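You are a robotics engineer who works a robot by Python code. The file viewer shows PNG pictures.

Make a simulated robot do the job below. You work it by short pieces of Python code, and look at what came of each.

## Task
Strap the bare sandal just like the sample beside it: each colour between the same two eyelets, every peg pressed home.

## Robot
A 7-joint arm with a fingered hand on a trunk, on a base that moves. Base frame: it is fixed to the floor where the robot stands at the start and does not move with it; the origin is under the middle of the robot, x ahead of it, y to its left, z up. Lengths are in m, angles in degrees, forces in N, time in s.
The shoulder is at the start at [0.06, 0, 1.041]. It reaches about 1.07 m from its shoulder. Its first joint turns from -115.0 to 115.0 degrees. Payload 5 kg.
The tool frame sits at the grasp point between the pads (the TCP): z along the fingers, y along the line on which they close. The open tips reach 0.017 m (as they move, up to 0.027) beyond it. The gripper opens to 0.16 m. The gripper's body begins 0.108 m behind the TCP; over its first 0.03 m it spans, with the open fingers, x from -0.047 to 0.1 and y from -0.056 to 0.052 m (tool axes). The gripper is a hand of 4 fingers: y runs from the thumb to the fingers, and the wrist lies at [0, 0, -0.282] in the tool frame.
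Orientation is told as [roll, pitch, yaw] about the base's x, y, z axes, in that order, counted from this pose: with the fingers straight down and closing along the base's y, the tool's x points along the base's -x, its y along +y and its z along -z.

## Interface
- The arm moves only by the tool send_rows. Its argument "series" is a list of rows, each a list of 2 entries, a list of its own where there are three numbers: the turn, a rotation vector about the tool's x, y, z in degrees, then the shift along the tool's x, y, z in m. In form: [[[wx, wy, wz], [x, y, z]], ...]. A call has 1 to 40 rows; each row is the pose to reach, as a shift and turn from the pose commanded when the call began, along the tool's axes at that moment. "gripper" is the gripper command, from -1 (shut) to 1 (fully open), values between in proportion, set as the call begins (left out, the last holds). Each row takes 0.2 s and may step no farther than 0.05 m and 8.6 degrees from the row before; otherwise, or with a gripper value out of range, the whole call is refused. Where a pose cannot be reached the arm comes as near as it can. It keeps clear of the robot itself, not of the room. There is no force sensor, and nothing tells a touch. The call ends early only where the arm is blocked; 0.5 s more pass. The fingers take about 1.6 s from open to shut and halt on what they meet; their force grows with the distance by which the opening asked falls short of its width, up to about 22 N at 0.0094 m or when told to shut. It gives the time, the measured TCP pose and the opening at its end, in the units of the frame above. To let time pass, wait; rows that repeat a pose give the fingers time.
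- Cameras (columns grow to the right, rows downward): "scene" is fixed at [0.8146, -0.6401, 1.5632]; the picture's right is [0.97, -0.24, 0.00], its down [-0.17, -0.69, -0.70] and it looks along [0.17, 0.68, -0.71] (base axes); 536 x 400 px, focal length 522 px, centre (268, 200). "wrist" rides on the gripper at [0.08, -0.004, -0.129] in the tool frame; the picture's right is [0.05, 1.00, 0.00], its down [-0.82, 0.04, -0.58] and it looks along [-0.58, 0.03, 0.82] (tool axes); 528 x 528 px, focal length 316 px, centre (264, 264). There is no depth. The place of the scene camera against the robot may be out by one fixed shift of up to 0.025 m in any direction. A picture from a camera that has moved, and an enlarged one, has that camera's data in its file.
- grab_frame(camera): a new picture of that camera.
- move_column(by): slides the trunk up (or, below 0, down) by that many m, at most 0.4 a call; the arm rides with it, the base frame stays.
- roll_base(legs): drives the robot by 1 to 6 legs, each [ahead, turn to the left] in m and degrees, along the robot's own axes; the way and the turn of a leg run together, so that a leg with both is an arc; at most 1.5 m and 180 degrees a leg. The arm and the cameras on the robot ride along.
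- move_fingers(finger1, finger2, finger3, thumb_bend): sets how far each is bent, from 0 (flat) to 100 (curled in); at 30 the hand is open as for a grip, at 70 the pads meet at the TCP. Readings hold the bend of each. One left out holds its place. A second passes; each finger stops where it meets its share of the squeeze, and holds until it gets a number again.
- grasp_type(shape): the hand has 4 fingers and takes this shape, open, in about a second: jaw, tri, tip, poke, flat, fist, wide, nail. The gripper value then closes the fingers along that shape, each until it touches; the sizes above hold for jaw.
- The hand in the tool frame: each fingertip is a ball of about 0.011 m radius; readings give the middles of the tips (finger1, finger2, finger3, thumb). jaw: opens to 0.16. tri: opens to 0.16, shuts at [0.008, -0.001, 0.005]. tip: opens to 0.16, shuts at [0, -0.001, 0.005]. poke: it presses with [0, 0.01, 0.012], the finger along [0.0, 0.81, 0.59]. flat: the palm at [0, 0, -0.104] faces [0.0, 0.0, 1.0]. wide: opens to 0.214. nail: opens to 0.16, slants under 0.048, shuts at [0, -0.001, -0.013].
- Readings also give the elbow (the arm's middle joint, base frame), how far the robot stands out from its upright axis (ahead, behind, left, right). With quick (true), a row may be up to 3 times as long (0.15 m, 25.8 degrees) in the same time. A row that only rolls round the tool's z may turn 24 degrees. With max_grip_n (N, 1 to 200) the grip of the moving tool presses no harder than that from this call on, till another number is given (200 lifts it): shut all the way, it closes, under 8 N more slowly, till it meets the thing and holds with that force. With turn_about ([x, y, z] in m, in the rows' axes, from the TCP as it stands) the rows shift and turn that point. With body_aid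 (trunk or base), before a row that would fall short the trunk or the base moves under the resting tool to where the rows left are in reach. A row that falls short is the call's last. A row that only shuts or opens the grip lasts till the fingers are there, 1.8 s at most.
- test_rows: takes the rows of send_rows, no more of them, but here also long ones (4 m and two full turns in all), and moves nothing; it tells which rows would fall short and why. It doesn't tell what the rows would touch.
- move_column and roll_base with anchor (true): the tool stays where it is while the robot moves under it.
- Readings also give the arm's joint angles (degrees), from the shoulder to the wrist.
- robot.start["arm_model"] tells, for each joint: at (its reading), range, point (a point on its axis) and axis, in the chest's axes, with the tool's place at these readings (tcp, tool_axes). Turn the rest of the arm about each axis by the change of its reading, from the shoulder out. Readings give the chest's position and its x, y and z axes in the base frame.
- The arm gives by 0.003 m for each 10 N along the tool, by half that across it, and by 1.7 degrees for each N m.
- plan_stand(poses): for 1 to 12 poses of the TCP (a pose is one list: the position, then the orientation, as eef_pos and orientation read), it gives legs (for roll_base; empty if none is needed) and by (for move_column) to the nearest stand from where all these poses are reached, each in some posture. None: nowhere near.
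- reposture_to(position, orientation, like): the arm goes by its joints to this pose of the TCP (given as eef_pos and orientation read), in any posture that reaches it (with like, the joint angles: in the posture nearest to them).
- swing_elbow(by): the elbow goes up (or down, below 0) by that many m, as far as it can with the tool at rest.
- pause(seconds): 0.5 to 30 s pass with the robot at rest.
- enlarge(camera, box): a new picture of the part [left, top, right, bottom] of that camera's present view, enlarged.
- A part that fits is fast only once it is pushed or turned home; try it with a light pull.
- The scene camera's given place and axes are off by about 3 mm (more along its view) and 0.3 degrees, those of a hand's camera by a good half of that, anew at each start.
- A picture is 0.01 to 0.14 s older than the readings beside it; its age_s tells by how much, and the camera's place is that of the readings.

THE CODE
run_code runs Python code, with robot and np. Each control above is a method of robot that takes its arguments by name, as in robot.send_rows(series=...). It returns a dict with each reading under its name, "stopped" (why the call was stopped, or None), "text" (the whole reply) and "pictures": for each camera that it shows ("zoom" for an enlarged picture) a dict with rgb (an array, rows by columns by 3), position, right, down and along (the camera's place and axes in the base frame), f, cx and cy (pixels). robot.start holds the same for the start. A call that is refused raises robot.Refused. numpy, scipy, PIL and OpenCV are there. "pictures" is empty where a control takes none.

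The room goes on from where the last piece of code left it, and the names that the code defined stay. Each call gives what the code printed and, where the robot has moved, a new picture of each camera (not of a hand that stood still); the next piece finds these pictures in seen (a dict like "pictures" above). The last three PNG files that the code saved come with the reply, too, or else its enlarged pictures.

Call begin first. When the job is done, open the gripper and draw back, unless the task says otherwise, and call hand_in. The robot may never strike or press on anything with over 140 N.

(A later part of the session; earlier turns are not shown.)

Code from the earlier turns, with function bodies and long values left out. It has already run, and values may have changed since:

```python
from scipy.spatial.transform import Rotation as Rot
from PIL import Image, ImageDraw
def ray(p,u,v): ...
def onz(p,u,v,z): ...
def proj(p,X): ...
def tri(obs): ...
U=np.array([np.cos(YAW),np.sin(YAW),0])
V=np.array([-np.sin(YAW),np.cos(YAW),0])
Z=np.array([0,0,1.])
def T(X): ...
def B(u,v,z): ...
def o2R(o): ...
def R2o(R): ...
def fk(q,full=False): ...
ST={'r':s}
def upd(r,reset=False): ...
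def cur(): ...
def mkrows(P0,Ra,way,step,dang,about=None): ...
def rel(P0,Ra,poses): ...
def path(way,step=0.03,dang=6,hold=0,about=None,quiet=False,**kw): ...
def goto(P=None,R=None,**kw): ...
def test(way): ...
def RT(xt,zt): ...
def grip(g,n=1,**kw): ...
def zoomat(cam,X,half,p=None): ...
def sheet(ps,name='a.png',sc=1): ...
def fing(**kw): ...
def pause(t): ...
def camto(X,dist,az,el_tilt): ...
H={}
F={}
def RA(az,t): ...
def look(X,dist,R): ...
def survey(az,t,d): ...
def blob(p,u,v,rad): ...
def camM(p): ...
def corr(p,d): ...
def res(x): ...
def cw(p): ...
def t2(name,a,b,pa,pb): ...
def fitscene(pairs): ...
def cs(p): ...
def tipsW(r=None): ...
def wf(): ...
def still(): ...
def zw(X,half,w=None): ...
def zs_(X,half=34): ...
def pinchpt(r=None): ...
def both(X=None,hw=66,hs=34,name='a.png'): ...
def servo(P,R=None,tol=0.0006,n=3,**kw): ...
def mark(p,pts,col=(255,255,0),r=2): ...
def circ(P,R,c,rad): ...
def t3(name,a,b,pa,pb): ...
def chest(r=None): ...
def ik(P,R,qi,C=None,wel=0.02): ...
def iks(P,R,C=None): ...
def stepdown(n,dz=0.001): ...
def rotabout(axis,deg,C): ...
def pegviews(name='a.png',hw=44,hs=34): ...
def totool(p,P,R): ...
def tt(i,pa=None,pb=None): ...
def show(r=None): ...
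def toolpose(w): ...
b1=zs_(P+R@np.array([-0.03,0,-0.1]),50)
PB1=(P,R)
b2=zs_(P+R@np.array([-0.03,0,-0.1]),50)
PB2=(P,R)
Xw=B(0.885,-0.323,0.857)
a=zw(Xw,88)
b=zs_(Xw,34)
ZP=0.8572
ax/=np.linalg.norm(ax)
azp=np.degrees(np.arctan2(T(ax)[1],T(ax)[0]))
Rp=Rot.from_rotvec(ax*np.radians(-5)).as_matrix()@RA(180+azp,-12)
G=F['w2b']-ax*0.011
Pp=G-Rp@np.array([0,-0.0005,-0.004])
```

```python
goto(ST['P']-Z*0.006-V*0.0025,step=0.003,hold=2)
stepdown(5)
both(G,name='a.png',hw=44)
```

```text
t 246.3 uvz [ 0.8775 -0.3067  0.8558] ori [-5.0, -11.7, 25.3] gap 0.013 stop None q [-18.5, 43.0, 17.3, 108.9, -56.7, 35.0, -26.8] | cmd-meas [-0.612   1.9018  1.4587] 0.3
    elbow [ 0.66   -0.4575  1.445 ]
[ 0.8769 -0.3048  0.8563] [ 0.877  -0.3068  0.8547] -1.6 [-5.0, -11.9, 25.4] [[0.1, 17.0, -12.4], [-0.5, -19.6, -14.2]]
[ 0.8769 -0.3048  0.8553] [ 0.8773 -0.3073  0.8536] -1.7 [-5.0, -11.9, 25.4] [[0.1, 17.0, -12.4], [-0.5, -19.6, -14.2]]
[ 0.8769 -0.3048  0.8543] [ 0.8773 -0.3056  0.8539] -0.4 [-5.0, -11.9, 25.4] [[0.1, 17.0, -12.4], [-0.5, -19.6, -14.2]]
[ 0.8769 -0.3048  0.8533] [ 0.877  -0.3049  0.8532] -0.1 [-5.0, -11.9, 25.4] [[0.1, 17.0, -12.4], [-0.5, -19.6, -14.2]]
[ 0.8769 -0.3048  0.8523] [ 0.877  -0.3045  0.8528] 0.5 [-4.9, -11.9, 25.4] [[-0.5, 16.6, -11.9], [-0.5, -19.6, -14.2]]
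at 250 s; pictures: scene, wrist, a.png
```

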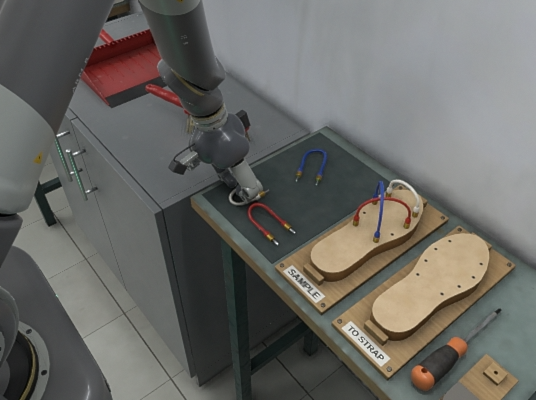

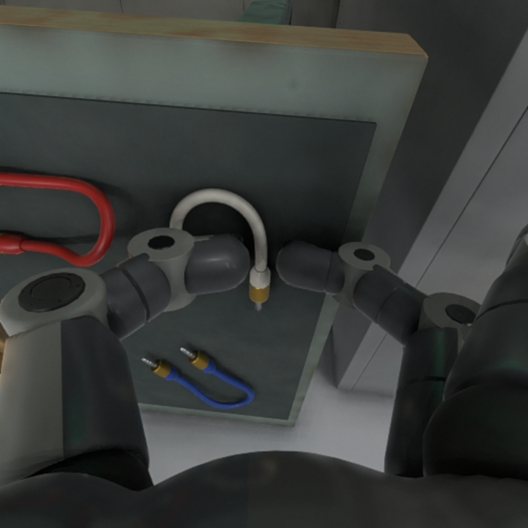

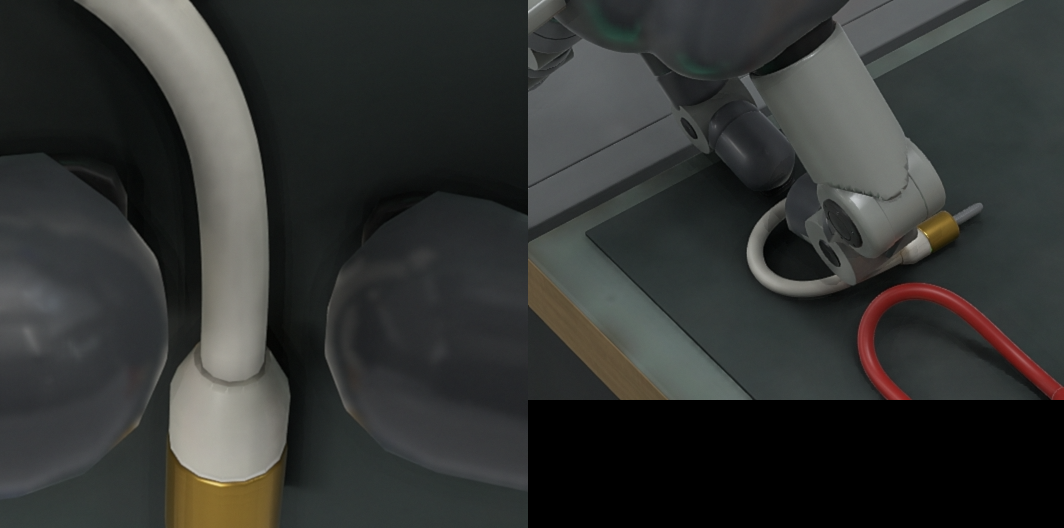

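```python
grip(-1,n=8,max_grip_n=5)
both(G,name='a.png',hw=44)
goto(ST['P']+Z*0.016,step=0.004,hold=2);r=ST['r'];print(r['bend'],r['fingertips'])
both(name='b.png',hw=66)
```

```text
grip -1 gap 0.0 bend [22.0, 74.0, 17.0, 84.0] tips [[0.0294, 0.1008, 0.0025], [0.0006, 0.0097, -0.0109], [-0.0303, 0.1062, -0.0002], [-0.0002, -0.0118, -0.0131]] None
t 253.9 uvz [ 0.8772 -0.306   0.8674] ori [-5.0, -11.8, 25.3] gap 0.0 stop None q [-17.8, 41.8, 18.1, 109.0, -55.9, 36.1, -28.3] | cmd-meas [-0.2734  1.198   0.8587] 0.22
    elbow [ 0.6556 -0.4622  1.4541]
[15.0, 74.0, 15.0, 84.0] [[0.0293, 0.1095, -0.0039], [0.0006, 0.0097, -0.0109], [-0.0299, 0.1098, -0.0039], [-0.0002, -0.0118, -0.0131]]
at 254 s; pictures: scene, wrist, a.png, b.png
```

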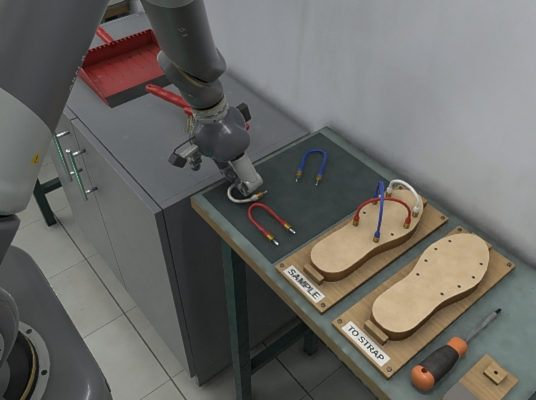

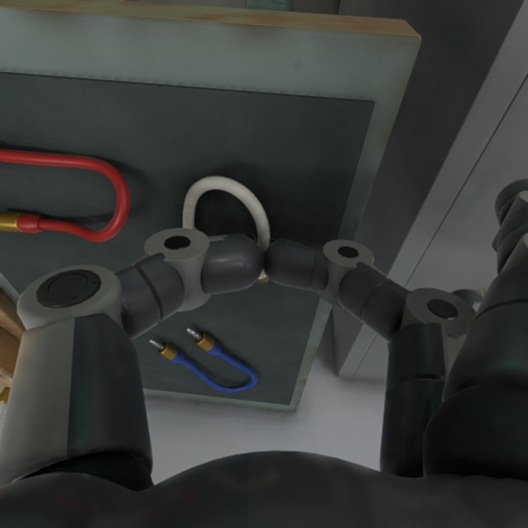

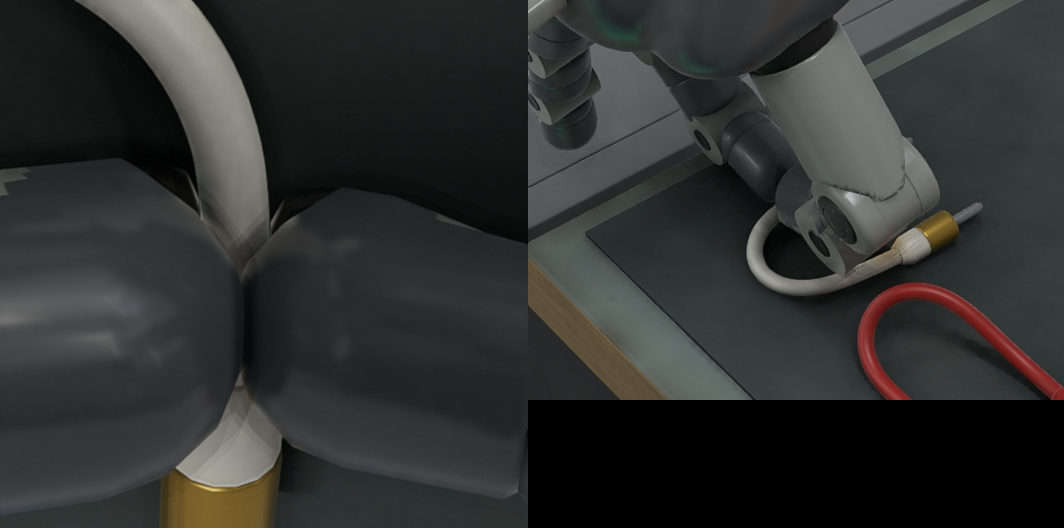

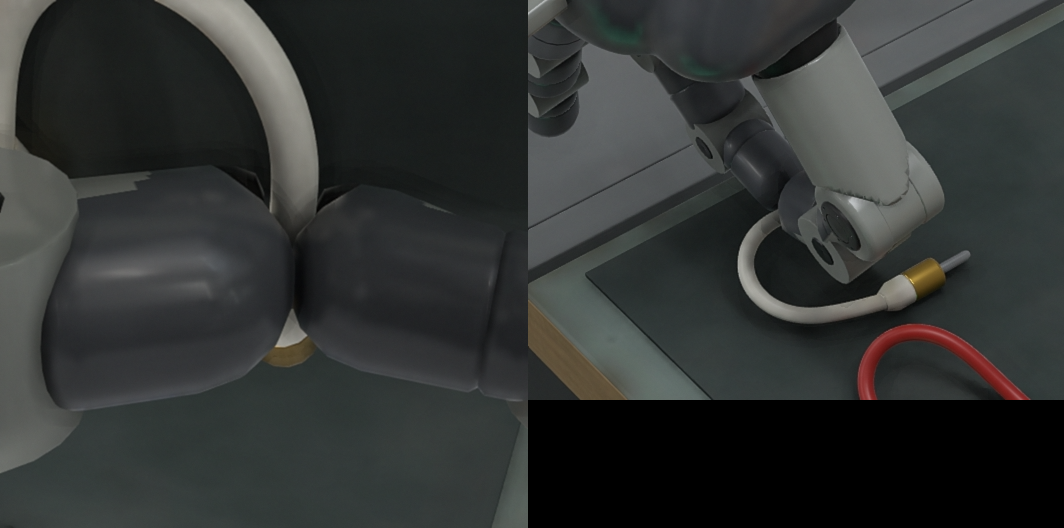

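```python
goto(ST['P']+Z*0.045+U*0.02,step=0.006,hold=3)
both(pinchpt()-Z*0.02,name='a.png',hw=88)
goto(B(0.93,-0.38,0.98),RA(142,0),step=0.012,dang=4,hold=4)
both(pinchpt()-Z*0.02,name='b.png',hw=88)
goto(B(0.93,-0.40,0.98),RA(100,0),step=0.012,dang=4,hold=4)
both(pinchpt()-Z*0.02,name='c.png',hw=88)
```

```text
t 256.4 uvz [ 0.8977 -0.3053  0.9117] ori [-5.0, -11.8, 25.3] gap 0.0 stop None q [-14.6, 38.7, 21.3, 106.2, -52.6, 42.4, -36.8] | cmd-meas [-0.8318  0.4567  1.5587] 0.22
    elbow [ 0.6439 -0.4788  1.4681]
t 259.5 uvz [ 0.9286 -0.3788  0.9794] ori [0.1, 0.5, -13.3] gap 0.0 stop None q [-0.5, 36.1, 23.7, 96.8, -33.2, 59.4, -37.1] | cmd-meas [ 1.3742 -1.1983  0.6   ] 0.55
    elbow [ 0.6433 -0.5379  1.4776]
t 263.3 uvz [ 0.9309 -0.401   0.9795] ori [0.2, -0.1, -55.4] gap 0.0 stop None q [-5.5, 34.0, 14.2, 98.1, -25.9, 57.5, -1.2] | cmd-meas [-0.9048  1.0499  0.5   ] 0.25
    elbow [ 0.6336 -0.5278  1.4876]
at 263 s; pictures: scene, wrist, a.png, b.png, c.png
```

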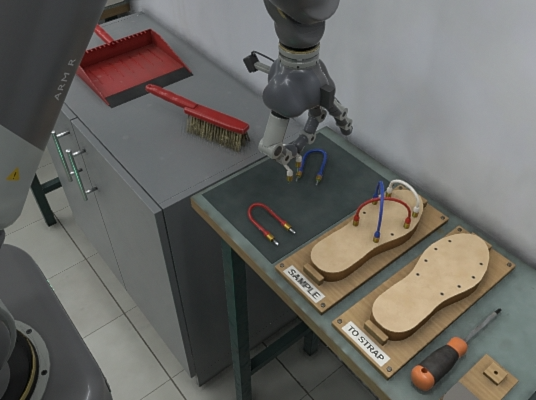

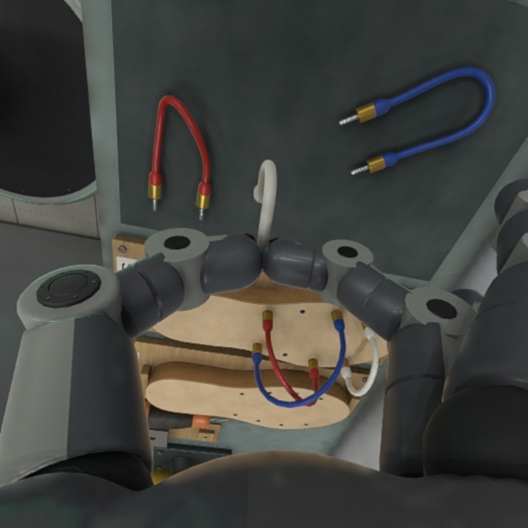

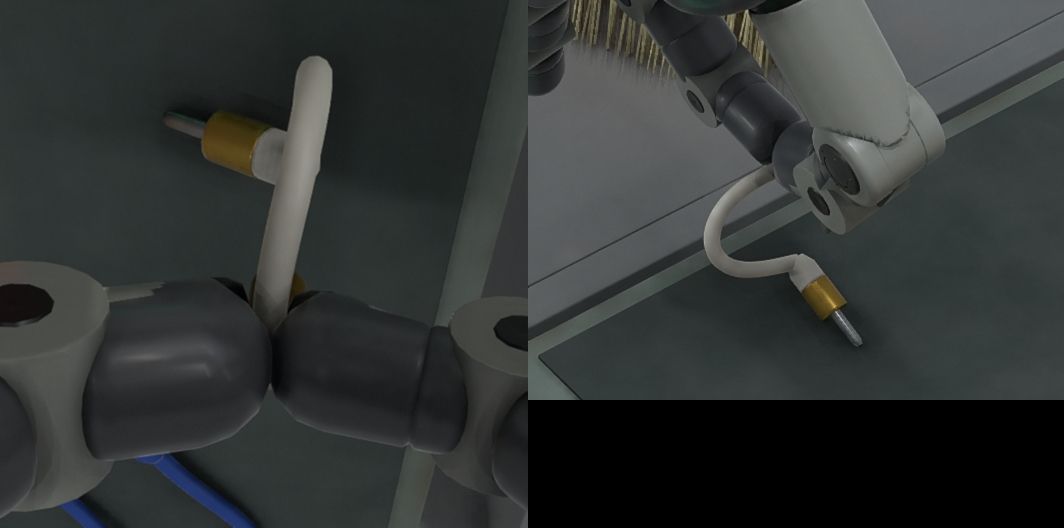

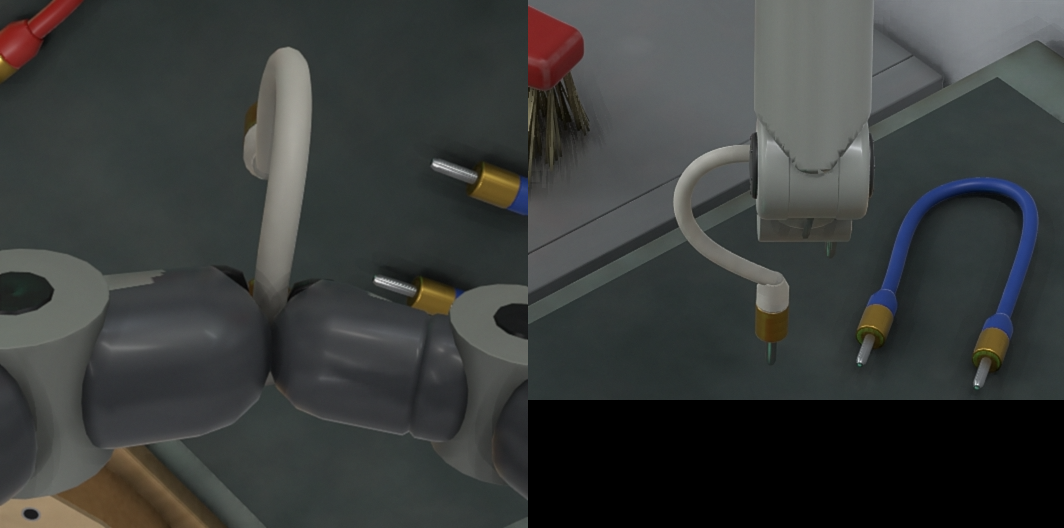

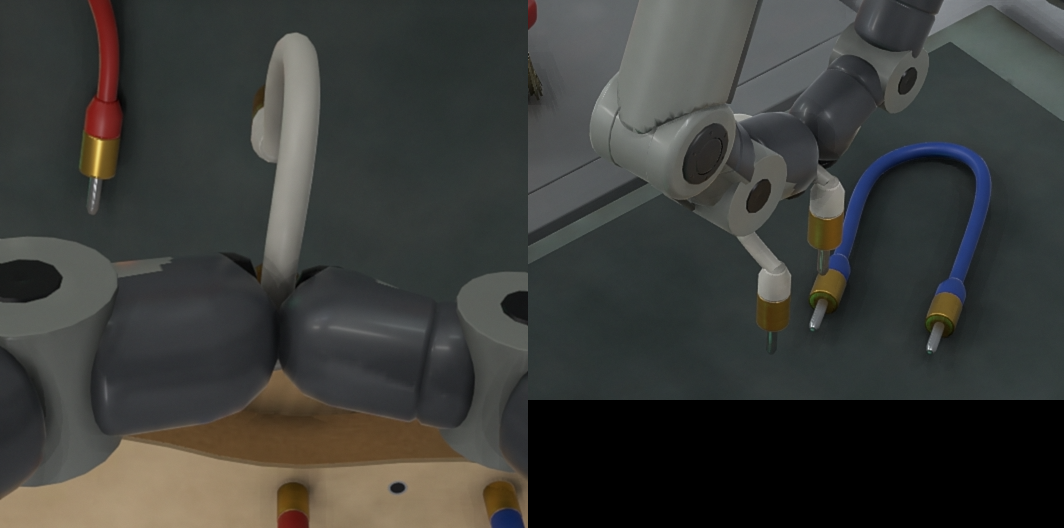

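```python
print(iks(H['R4']+[0,0,0.05],RA(28,68)))
path([(B(0.93,-0.42,1.07),RA(85,5)),(B(0.95,-0.62,1.07),RA(50,25)),(B(1.0,-0.70,1.04),RA(30,50))],step=0.015,dang=4,hold=2)
goto(B(1.055,-0.718,0.99),RA(28,68),step=0.01,dang=3,hold=6)
P,R=cur();X=P-Z*0.03
a=zw(X,88);b=zs_(X,50);sheet([a,b])
```

```text
[array([ 32. ,  53.3,   0. , 103.4,  90.3,  68.3, -84.9]), array([ 32. ,  53.3,   0. , 103.4, -52.2, -68.3, 132.6])]
t 269.8 uvz [ 1.0007 -0.6983  1.039 ] ori [-0.2, 49.9, -125.6] gap 0.0 stop None q [53.3, 32.4, 28.1, 113.1, 61.2, 35.1, -42.0] | cmd-meas [-0.7371 -1.7297  1.    ] 0.17
    elbow [ 0.5417 -0.7381  1.4984]
t 273.0 uvz [ 1.0551 -0.7182  0.9892] ori [0.4, 68.1, -127.4] gap 0.0 stop None q [62.3, 54.3, 37.0, 106.7, 81.8, 39.5, -77.9] | cmd-meas [-0.0665  0.1943  0.8   ] 0.33
    elbow [ 0.5616 -0.8456  1.3923]
at 274 s; pictures: scene, wrist, a.png
```

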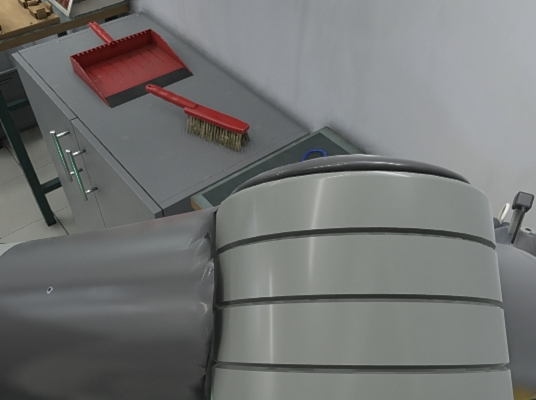

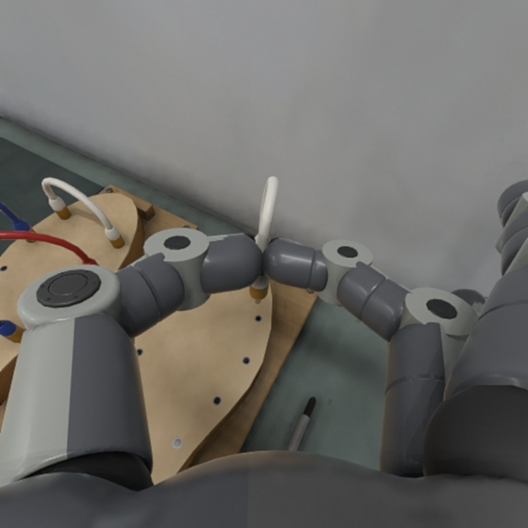

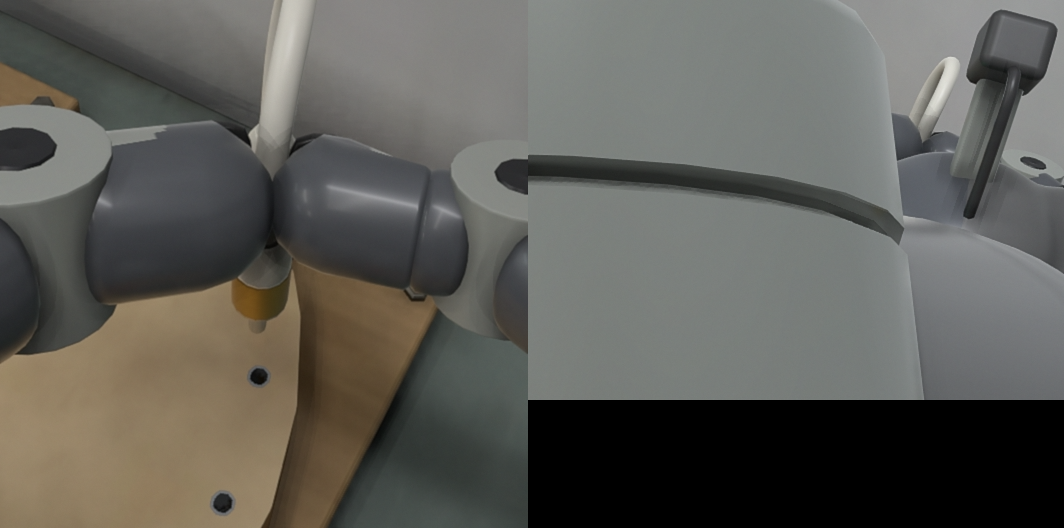

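```python
Pk,Rk=ST['P'].copy(),ST['R'].copy()
r=upd(robot.swing_elbow(by=0.1),True);show()
goto(Pk-Z*0.025,Rk,step=0.008,hold=8)
P,R=cur();X=P-Z*0.04
a=zw(X,44);b=zs_(X,34);sheet([a,b])
```

```text
t 275.2 uvz [ 1.0551 -0.7193  0.9887] ori [0.3, 68.2, -127.4] gap 0.0 stop None q [41.8, 47.2, 11.3, 106.6, 86.7, 59.6, -80.5] | cmd-meas [0. 0. 0.] 0.0
    elbow [ 0.6222 -0.7626  1.4229]
t 277.7 uvz [ 1.0555 -0.7175  0.9646] ori [-0.8, 67.8, -128.4] gap 0.0 stop None q [41.8, 50.2, 11.3, 105.6, 87.4, 59.8, -82.4] | cmd-meas [-0.4893 -0.4922  0.4   ] 0.39
    elbow [ 0.6311 -0.7709  1.4066]
at 278 s; pictures: scene, wrist, a.png
```

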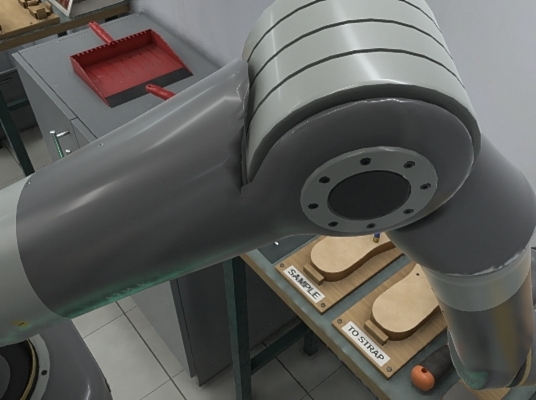

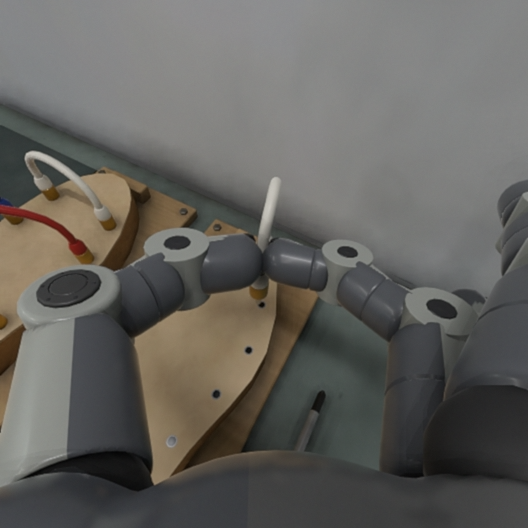

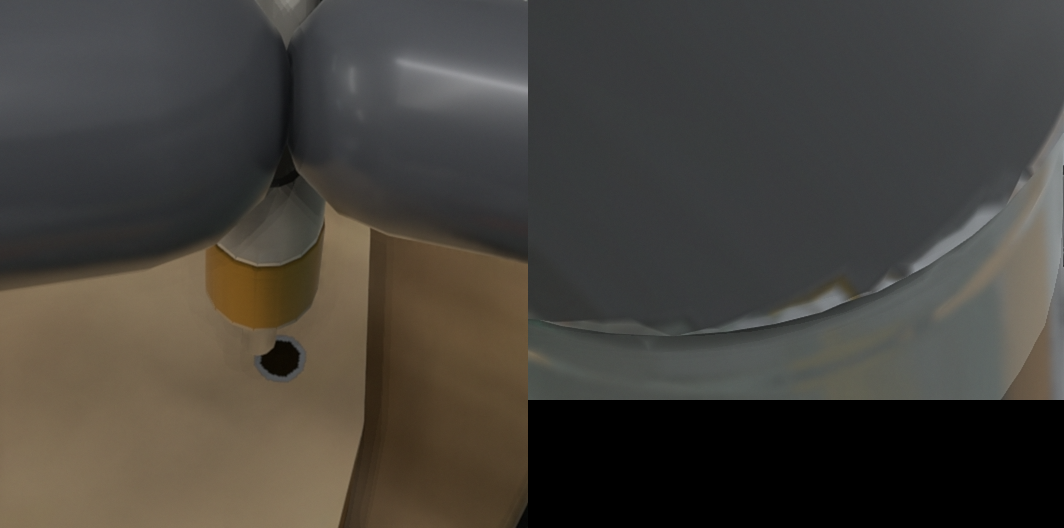

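```python
PROF=[(0,0.0009),(0.0015,0.00175),(0.0128,0.00175),(0.0128,0.0052),(0.0252,0.0052),(0.0316,0.0050),(0.0355,0.003)]
def rings(tip,axis,prof=PROF):
    axis=axis/np.linalg.norm(axis);e1=np.cross(axis,[1,0.1,0.2]);e1/=np.linalg.norm(e1);e2=np.cross(axis,e1)
    return [[tip+axis*h+r*(e1*np.cos(t)+e2*np.sin(t)) for t in np.linspace(0,2*np.pi,33)] for h,r in prof]
def overlay(p,curves,name='a.png',sc=2,box=None,gain=1.0):
    im=Image.fromarray(np.clip(p['rgb']*gain,0,255).astype(np.uint8));im=im.resize((im.width*sc,im.height*sc),Image.LANCZOS);d=ImageDraw.Draw(im)
    for c in curves:
        for X in c:
            u,v=proj(p,X)*sc;d.point((u,v),fill=(0,255,0));d.point((u+1,v),fill=(0,255,0))
    if box: im=im.crop([x*sc for x in box])
    if name: im.save(name)
    return np.array(im)
def anchor(p,k,rad=34):
    """shift the camera so that eyelet k projects onto its blob"""
    c=blob(p,*proj(p,H[k]),rad);X=onz(p,*c,H[k][2]);q=dict(p);q['position']=p['position']+H[k]-X;print('anchor',k,np.round(c,1),T(H[k]-X)*1000);return q
o,d=ray(a,258,347)
Pw,Rw=cur()
for dist in (0.180,0.184,0.188,0.192):
    X=o+d*dist;print(dist,'tip',T(X-H['R4'])*1000,'hinge in tool',Rw.T@(X+Z*0.0355-Pw)*1000,'collar px',a['f']*0.0104/((X+Z*0.0128-o)@a['along']))
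print(T(onz(a,280,359,0.889)-H['R4'])*1000)
X=o+d*0.188
overlay(a,rings(X,Z),gain=1.5)
```

```text
0.18 tip [-15.9746  -5.9845  36.7487] hinge in tool [-6.6233 -0.447  -7.2295] collar px 117.59042003264122
0.184 tip [-14.4212  -5.2103  33.1449] hinge in tool [-9.3042 -0.3872 -4.2615] collar px 114.87399497349288
0.188 tip [-12.8678  -4.4361  29.541 ] hinge in tool [-11.9851  -0.3273  -1.2935] collar px 112.28023899599722
0.192 tip [-11.3144  -3.6619  25.9372] hinge in tool [-14.666   -0.2674   1.6745] collar px 109.80102628703837
[-0.201  -1.0393  0.0473]
at 278 s; pictures: a.png
```

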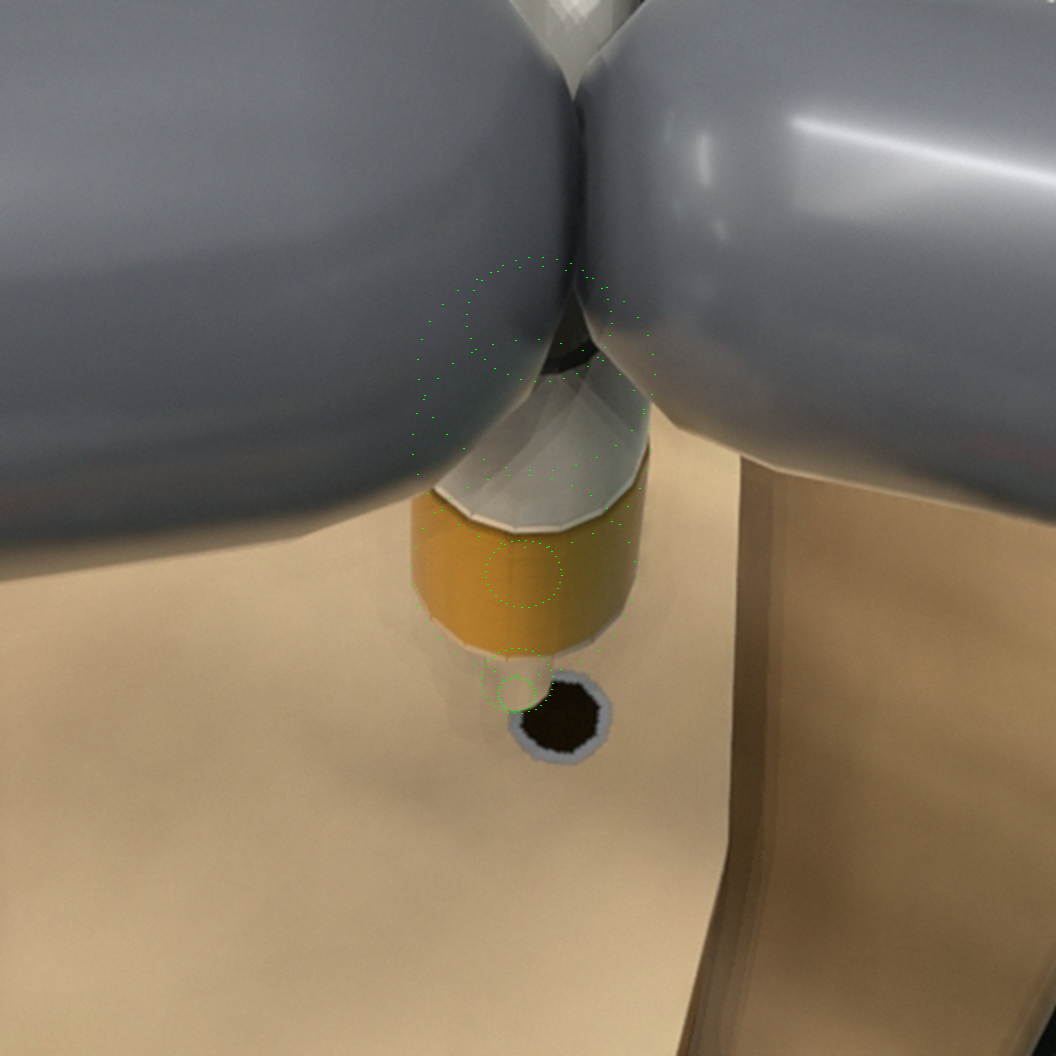

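```python
goto(ST['P']+B(0.013,0.0036,-0.025),step=0.004,hold=8)
P,R=cur();X=P-Z*0.04
a=zw(X,44)
def up2(p,name='a.png',gain=1.4,box=None,sc=2):
    return overlay(p,[],name=name,gain=gain,box=box,sc=sc)
up2(a);print(proj(a,H['R4'])*2)
```

```text
t 281.0 uvz [ 1.068  -0.7134  0.9405] ori [-0.8, 67.8, -128.3] gap 0.0 stop None q [40.7, 54.1, 11.3, 102.6, 88.6, 59.3, -83.6] | cmd-meas [-0.0067 -0.9684 -0.5   ] 0.37
    elbow [ 0.6457 -0.7745  1.3829]
[506.7294 726.7029]
at 281 s; pictures: scene, wrist, a.png
```

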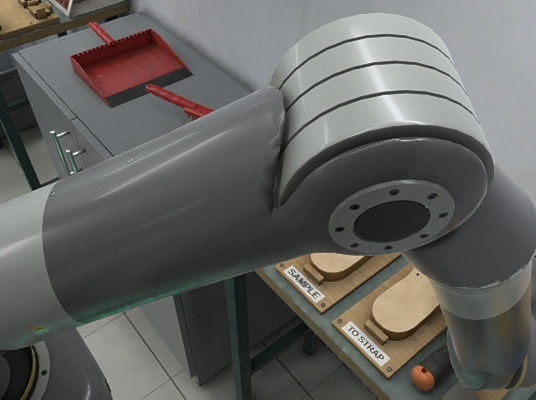

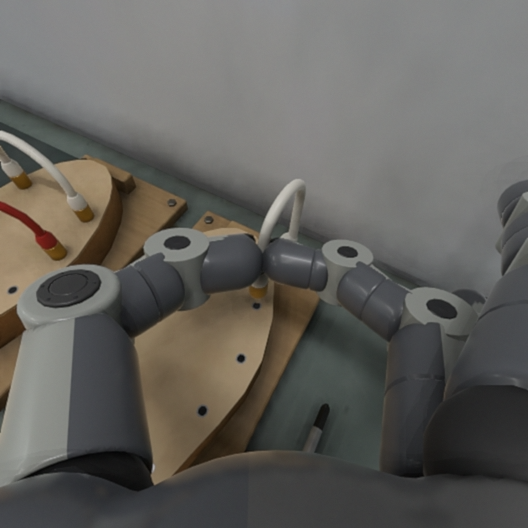

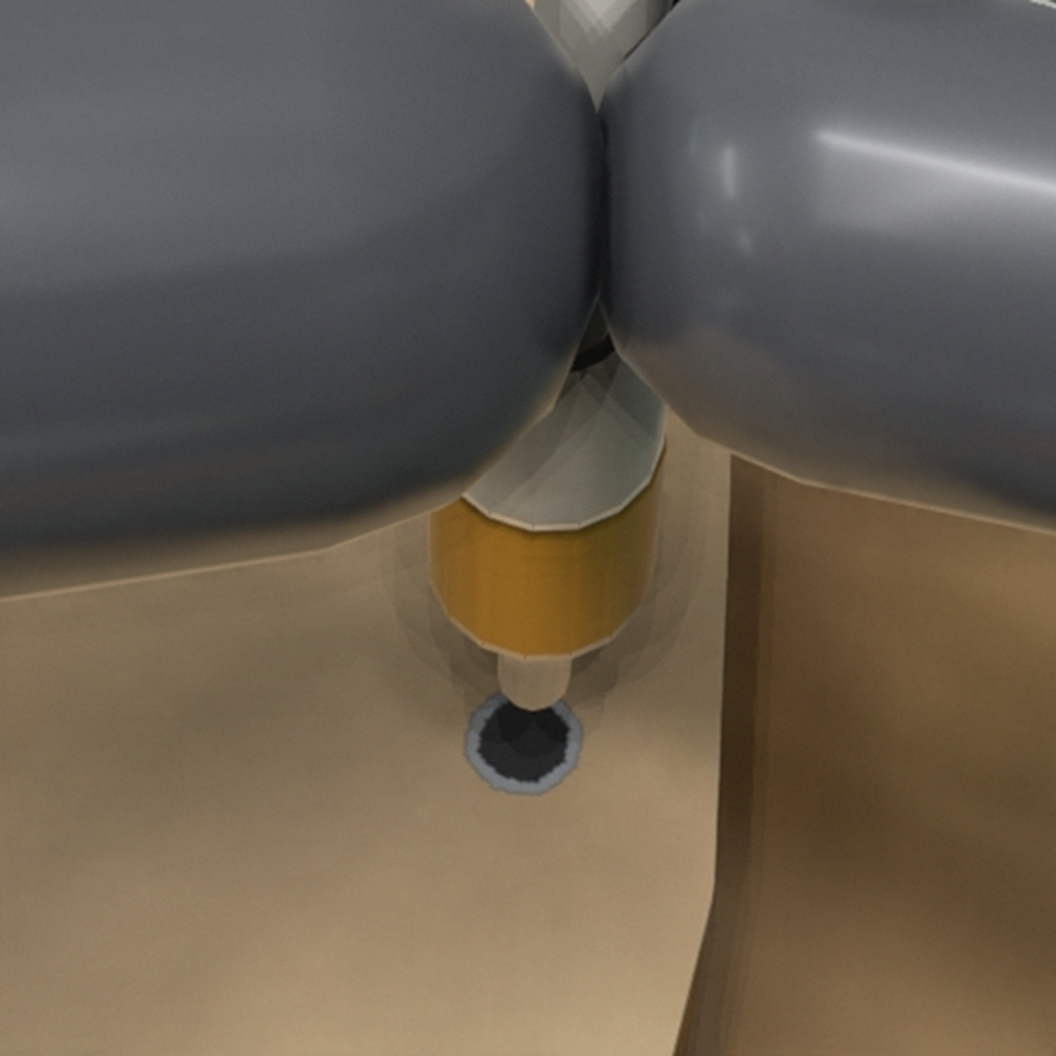

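```python
def tipoff(p,tipuv,holeuv,k,dist):
    o,d=ray(p,*tipuv);X=o+d*dist;Hh=onz(p,*holeuv,H[k][2]);print('tip-hole mm',T(X-Hh)*1000);return X-Hh
e=tipoff(a,(267,346),(262,371),'R4',0.1872)
goto(ST['P']-np.array([e[0],e[1],0.003]),step=0.002,hold=4)
Xv=H['R4']+Z*0.006
a=zw(Xv,44);i1=up2(a,None,box=(164,164,364,364),sc=2)
goto(ST['P']-Z*0.003,step=0.001,hold=3)
a=zw(Xv,44);i2=up2(a,None,box=(164,164,364,364),sc=2)
sheet([i1,i2],'a.png',1.3)
```

```text
tip-hole mm [-0.0038 -0.39    6.1291]
t 282.3 uvz [ 1.0691 -0.7147  0.9382] ori [-0.8, 67.8, -128.4] gap 0.0 stop None q [40.6, 54.5, 11.3, 102.4, 88.8, 59.3, -83.9] | cmd-meas [-1.0775  0.6807 -1.2   ] 0.39
    elbow [ 0.6474 -0.7706  1.3821]
t 283.6 uvz [ 1.0688 -0.7139  0.9346] ori [-0.8, 67.8, -128.4] gap 0.0 stop None q [40.6, 54.8, 11.3, 102.4, 89.0, 59.3, -84.2] | cmd-meas [-0.7804 -0.1141 -0.6   ] 0.39
    elbow [ 0.6486 -0.7764  1.3823]
at 284 s; pictures: scene, wrist, a.png
```

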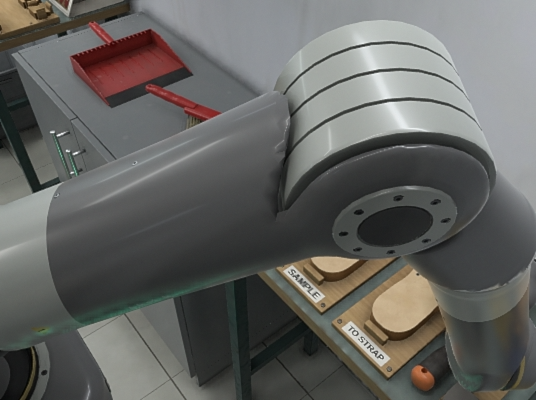

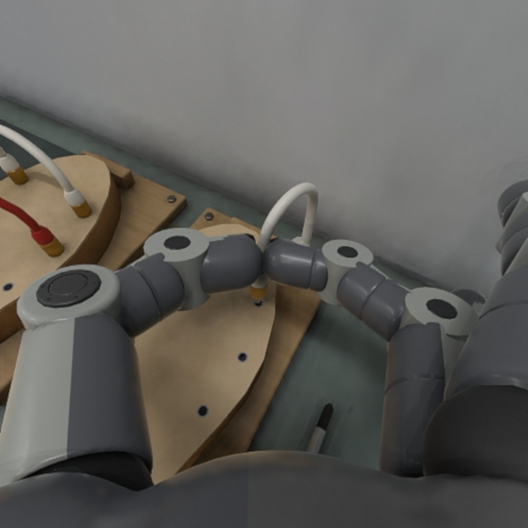

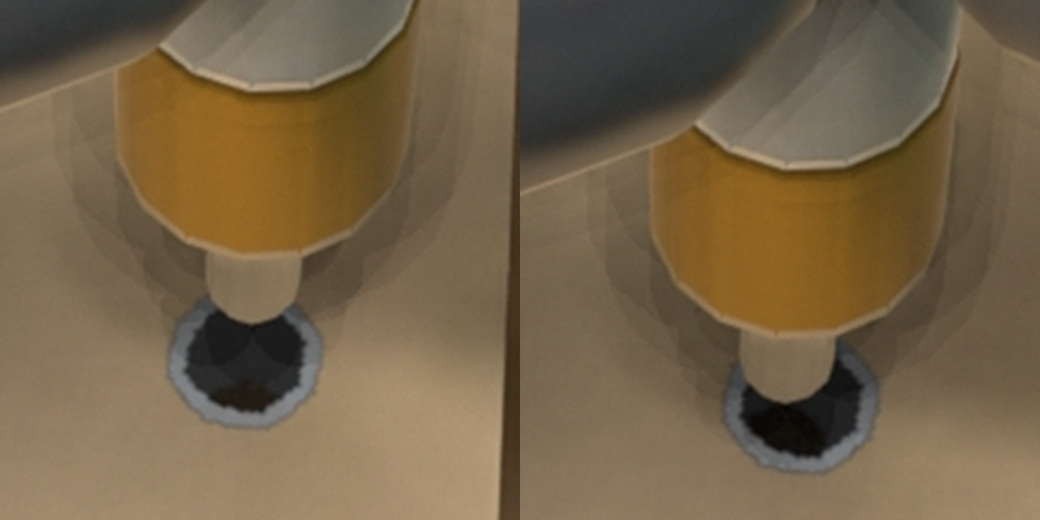

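```python
def hz(v): v=np.array(v,float).copy();v[2]=0;return v/np.linalg.norm(v)
def nudge(f=0,r=0,dz=0,hold=3,step=0.001):
    """mm: forward in the wrist picture (up), right in the picture, up"""
    Rr=ST['R'];rt=hz(Rr[:,1]);fw=np.cross(Z,rt)
    return goto(ST['P']+(fw*f+rt*r+Z*dz)/1000,step=step,hold=hold,quiet=True)
def crop(X,box=(144,124,384,364)):
    global a
    a=zw(X,44);return up2(a,None,box=box,sc=2)
nudge(-0.9,0.6,0);i1=crop(Xv)
nudge(0,0,-2);i2=crop(Xv);show()
sheet([i1,i2],'a.png',1.1)
```

```text
t 285.9 uvz [ 1.0671 -0.7139  0.9317] ori [-0.8, 67.8, -128.4] gap 0.0 stop None q [40.7, 55.0, 11.3, 102.4, 88.9, 59.5, -84.5] | cmd-meas [ 0.3619 -1.0515  0.3   ] 0.39
    elbow [ 0.6479 -0.7775  1.3803]
at 286 s; pictures: scene, wrist, a.png
```

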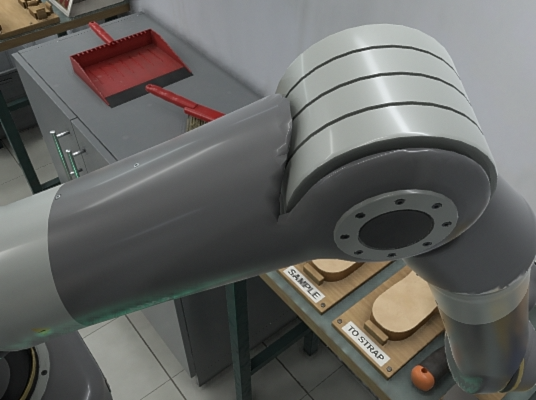

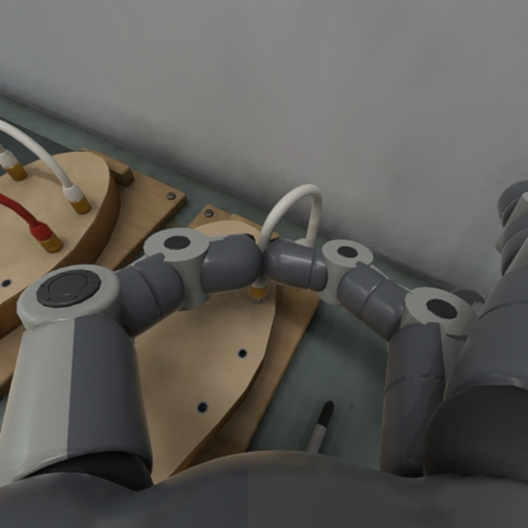

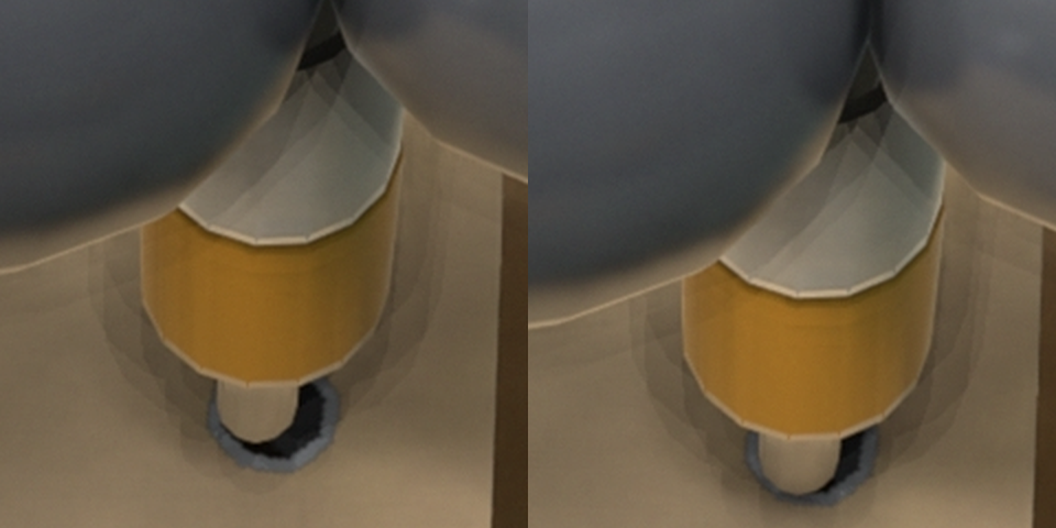

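```python
nudge(0.2,0.6,0);nudge(0,0,-2);i1=crop(Xv)
nudge(0,0,-2);i2=crop(Xv);show()
sheet([i1,i2],'a.png',1.1)
```

```text
t 289.0 uvz [ 1.0678 -0.7156  0.9283] ori [-0.8, 67.8, -128.4] gap 0.0 stop None q [40.8, 55.6, 11.2, 101.9, 88.8, 59.6, -84.6] | cmd-meas [ 0.1763  0.2347 -0.3   ] 0.39
    elbow [ 0.6513 -0.7781  1.3755]
at 289 s; pictures: scene, wrist, a.png
```

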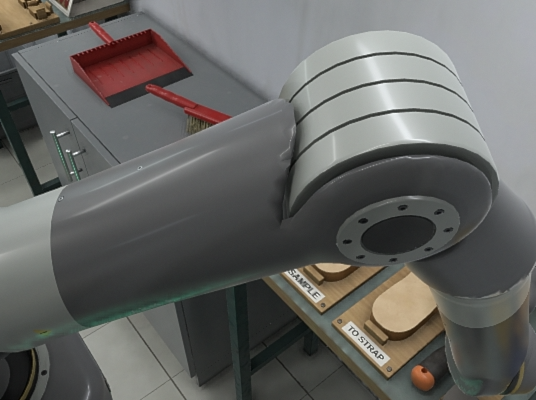

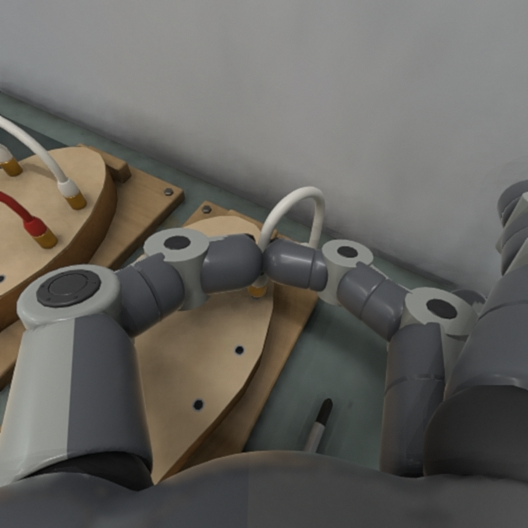

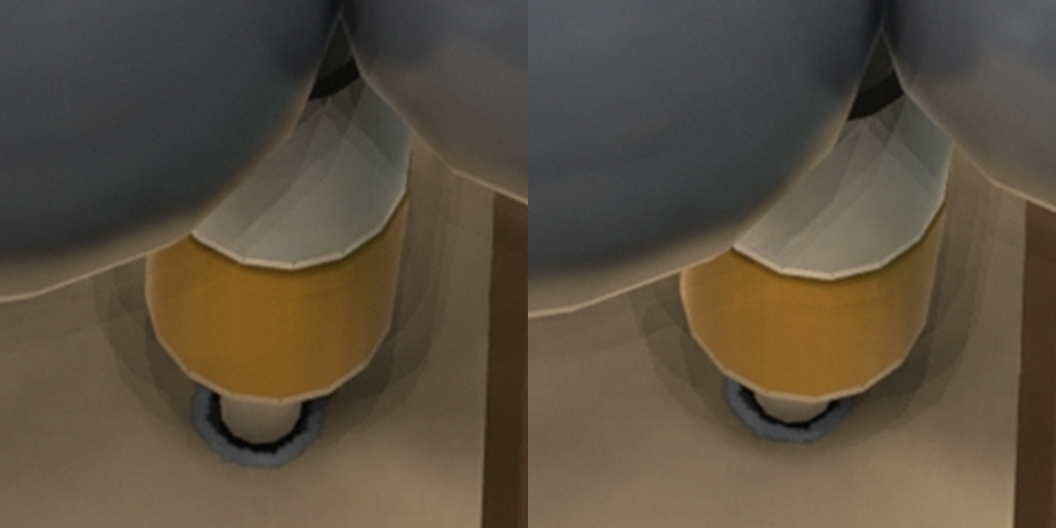

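```python
nudge(0.8,-0.9,0);nudge(0,0,-2);i1=crop(Xv)
nudge(0,0,-2);i2=crop(Xv);show()
sheet([i1,i2],'a.png',1.1)
```

```text
t 292.7 uvz [ 1.0673 -0.7137  0.9257] ori [-0.8, 67.8, -128.3] gap 0.0 stop None q [40.6, 56.0, 11.2, 101.9, 89.2, 59.5, -85.2] | cmd-meas [ 0.8886 -0.5486 -1.7   ] 0.37
    elbow [ 0.6519 -0.7756  1.3718]
at 293 s; pictures: scene, wrist, a.png
```

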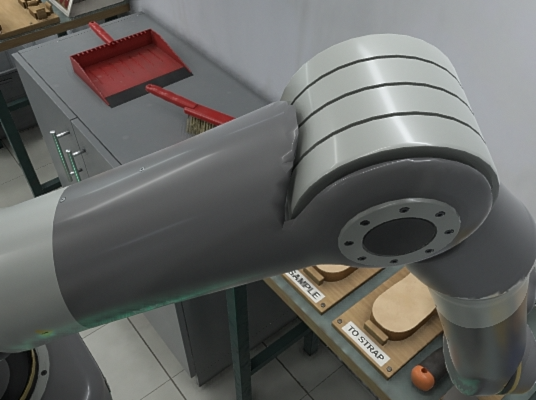

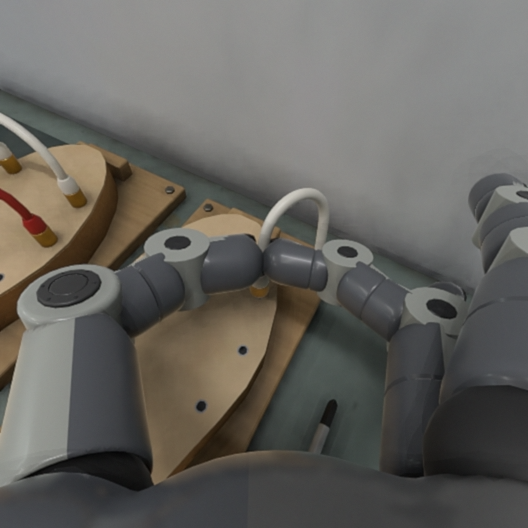

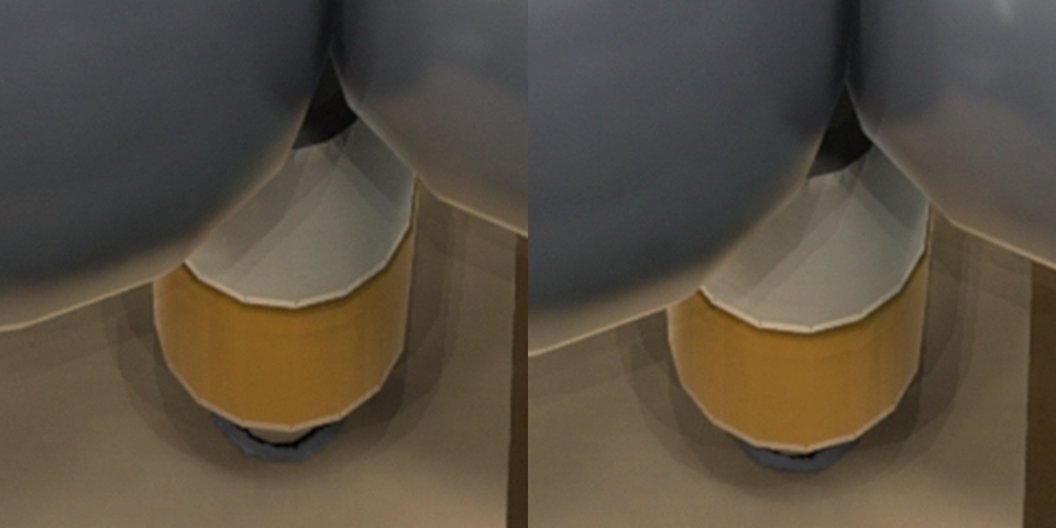

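```python
print(ST['r']['bend'],[T(t) for t in tipsW()])
nudge(2.2,-0.3,0);i1=crop(Xv)
nudge(0,0,-2);i2=crop(Xv);show();print(ST['r']['bend'],[T(t) for t in tipsW()])
sheet([i1,i2],'a.png',1.1)
```

```text
[22.0, 74.0, 22.0, 84.0] [array([ 1.126 , -0.7974,  0.9517]), array([ 1.0623, -0.7267,  0.9294]), array([ 1.1056, -0.8062,  0.8967]), array([ 1.0512, -0.7088,  0.9305])]
t 296.0 uvz [ 1.0695 -0.7127  0.925 ] ori [-0.6, 67.8, -128.2] gap 0.0 stop None q [40.4, 56.2, 11.3, 101.6, 89.4, 59.4, -85.1] | cmd-meas [ 0.5788 -0.2668 -3.    ] 0.33
    elbow [ 0.6525 -0.7764  1.3746]
[22.0, 74.0, 22.0, 84.0] [array([ 1.1279, -0.7965,  0.9511]), array([ 1.0644, -0.7257,  0.9287]), array([ 1.1076, -0.8053,  0.8961]), array([ 1.0533, -0.7078,  0.9298])]
at 296 s; pictures: scene, wrist, a.png
```

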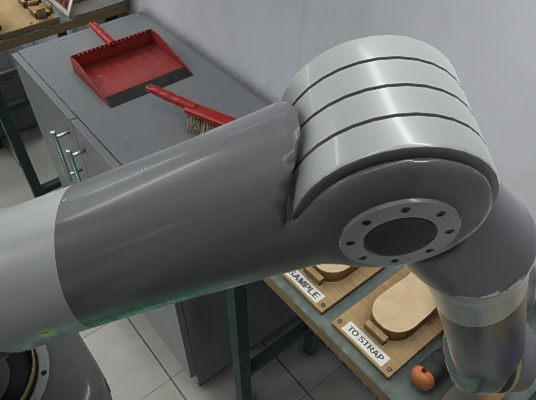

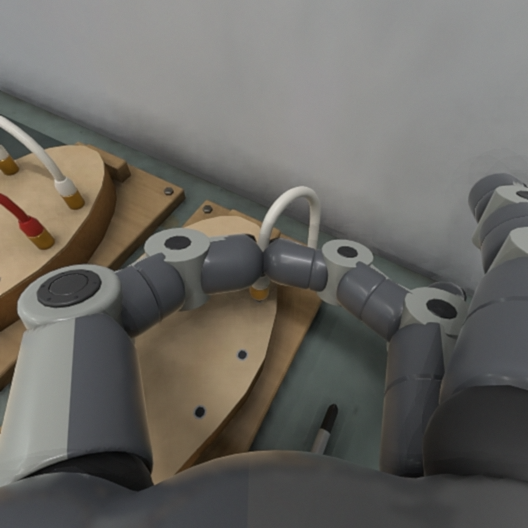

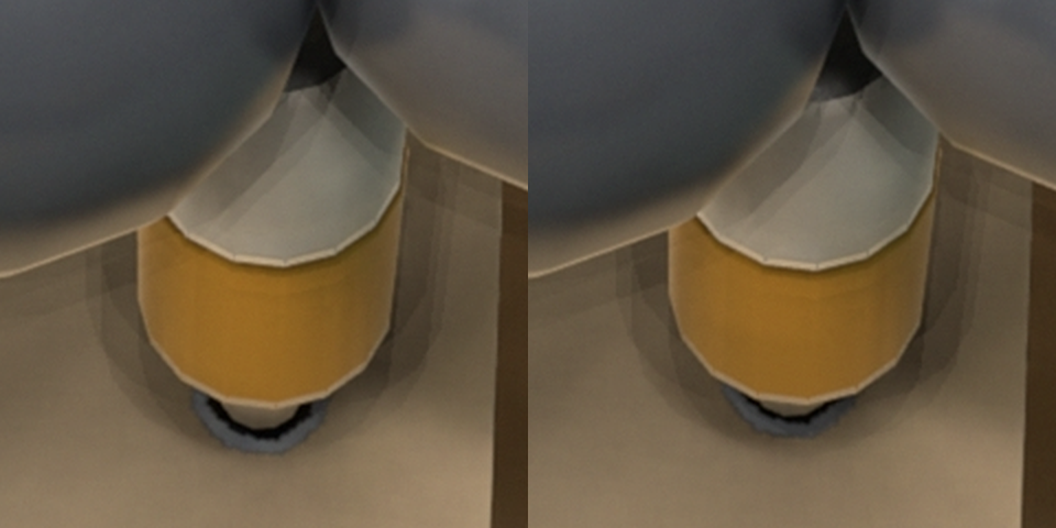

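```python
nudge(0,-0.3,-2);i1=crop(Xv);show()
nudge(0,0,-2);i2=crop(Xv);show();print(ST['r']['bend'],ST['r']['fingertips'])
sheet([i1,i2],'a.png',1.1)
```

```text
t 297.4 uvz [ 1.0699 -0.7138  0.9218] ori [-0.5, 68.1, -128.1] gap 0.0 stop None q [40.4, 56.5, 11.3, 101.4, 89.5, 59.4, -85.4] | cmd-meas [-0.0492  1.0993 -1.8   ] 0.25
    elbow [ 0.6547 -0.776   1.3724]
t 298.5 uvz [ 1.0696 -0.7128  0.9201] ori [-0.6, 68.1, -128.1] gap 0.0 stop None q [40.4, 56.8, 11.3, 101.3, 89.6, 59.5, -85.6] | cmd-meas [ 0.2975  0.172  -2.1   ] 0.25
    elbow [ 0.6544 -0.7767  1.3675]
[22.0, 74.0, 22.0, 84.0] [[0.0293, 0.1013, 0.0016], [-0.0005, 0.0091, -0.0112], [-0.03, 0.0998, 0.0019], [-0.0001, -0.0119, -0.0129]]
at 299 s; pictures: scene, wrist, a.png
```

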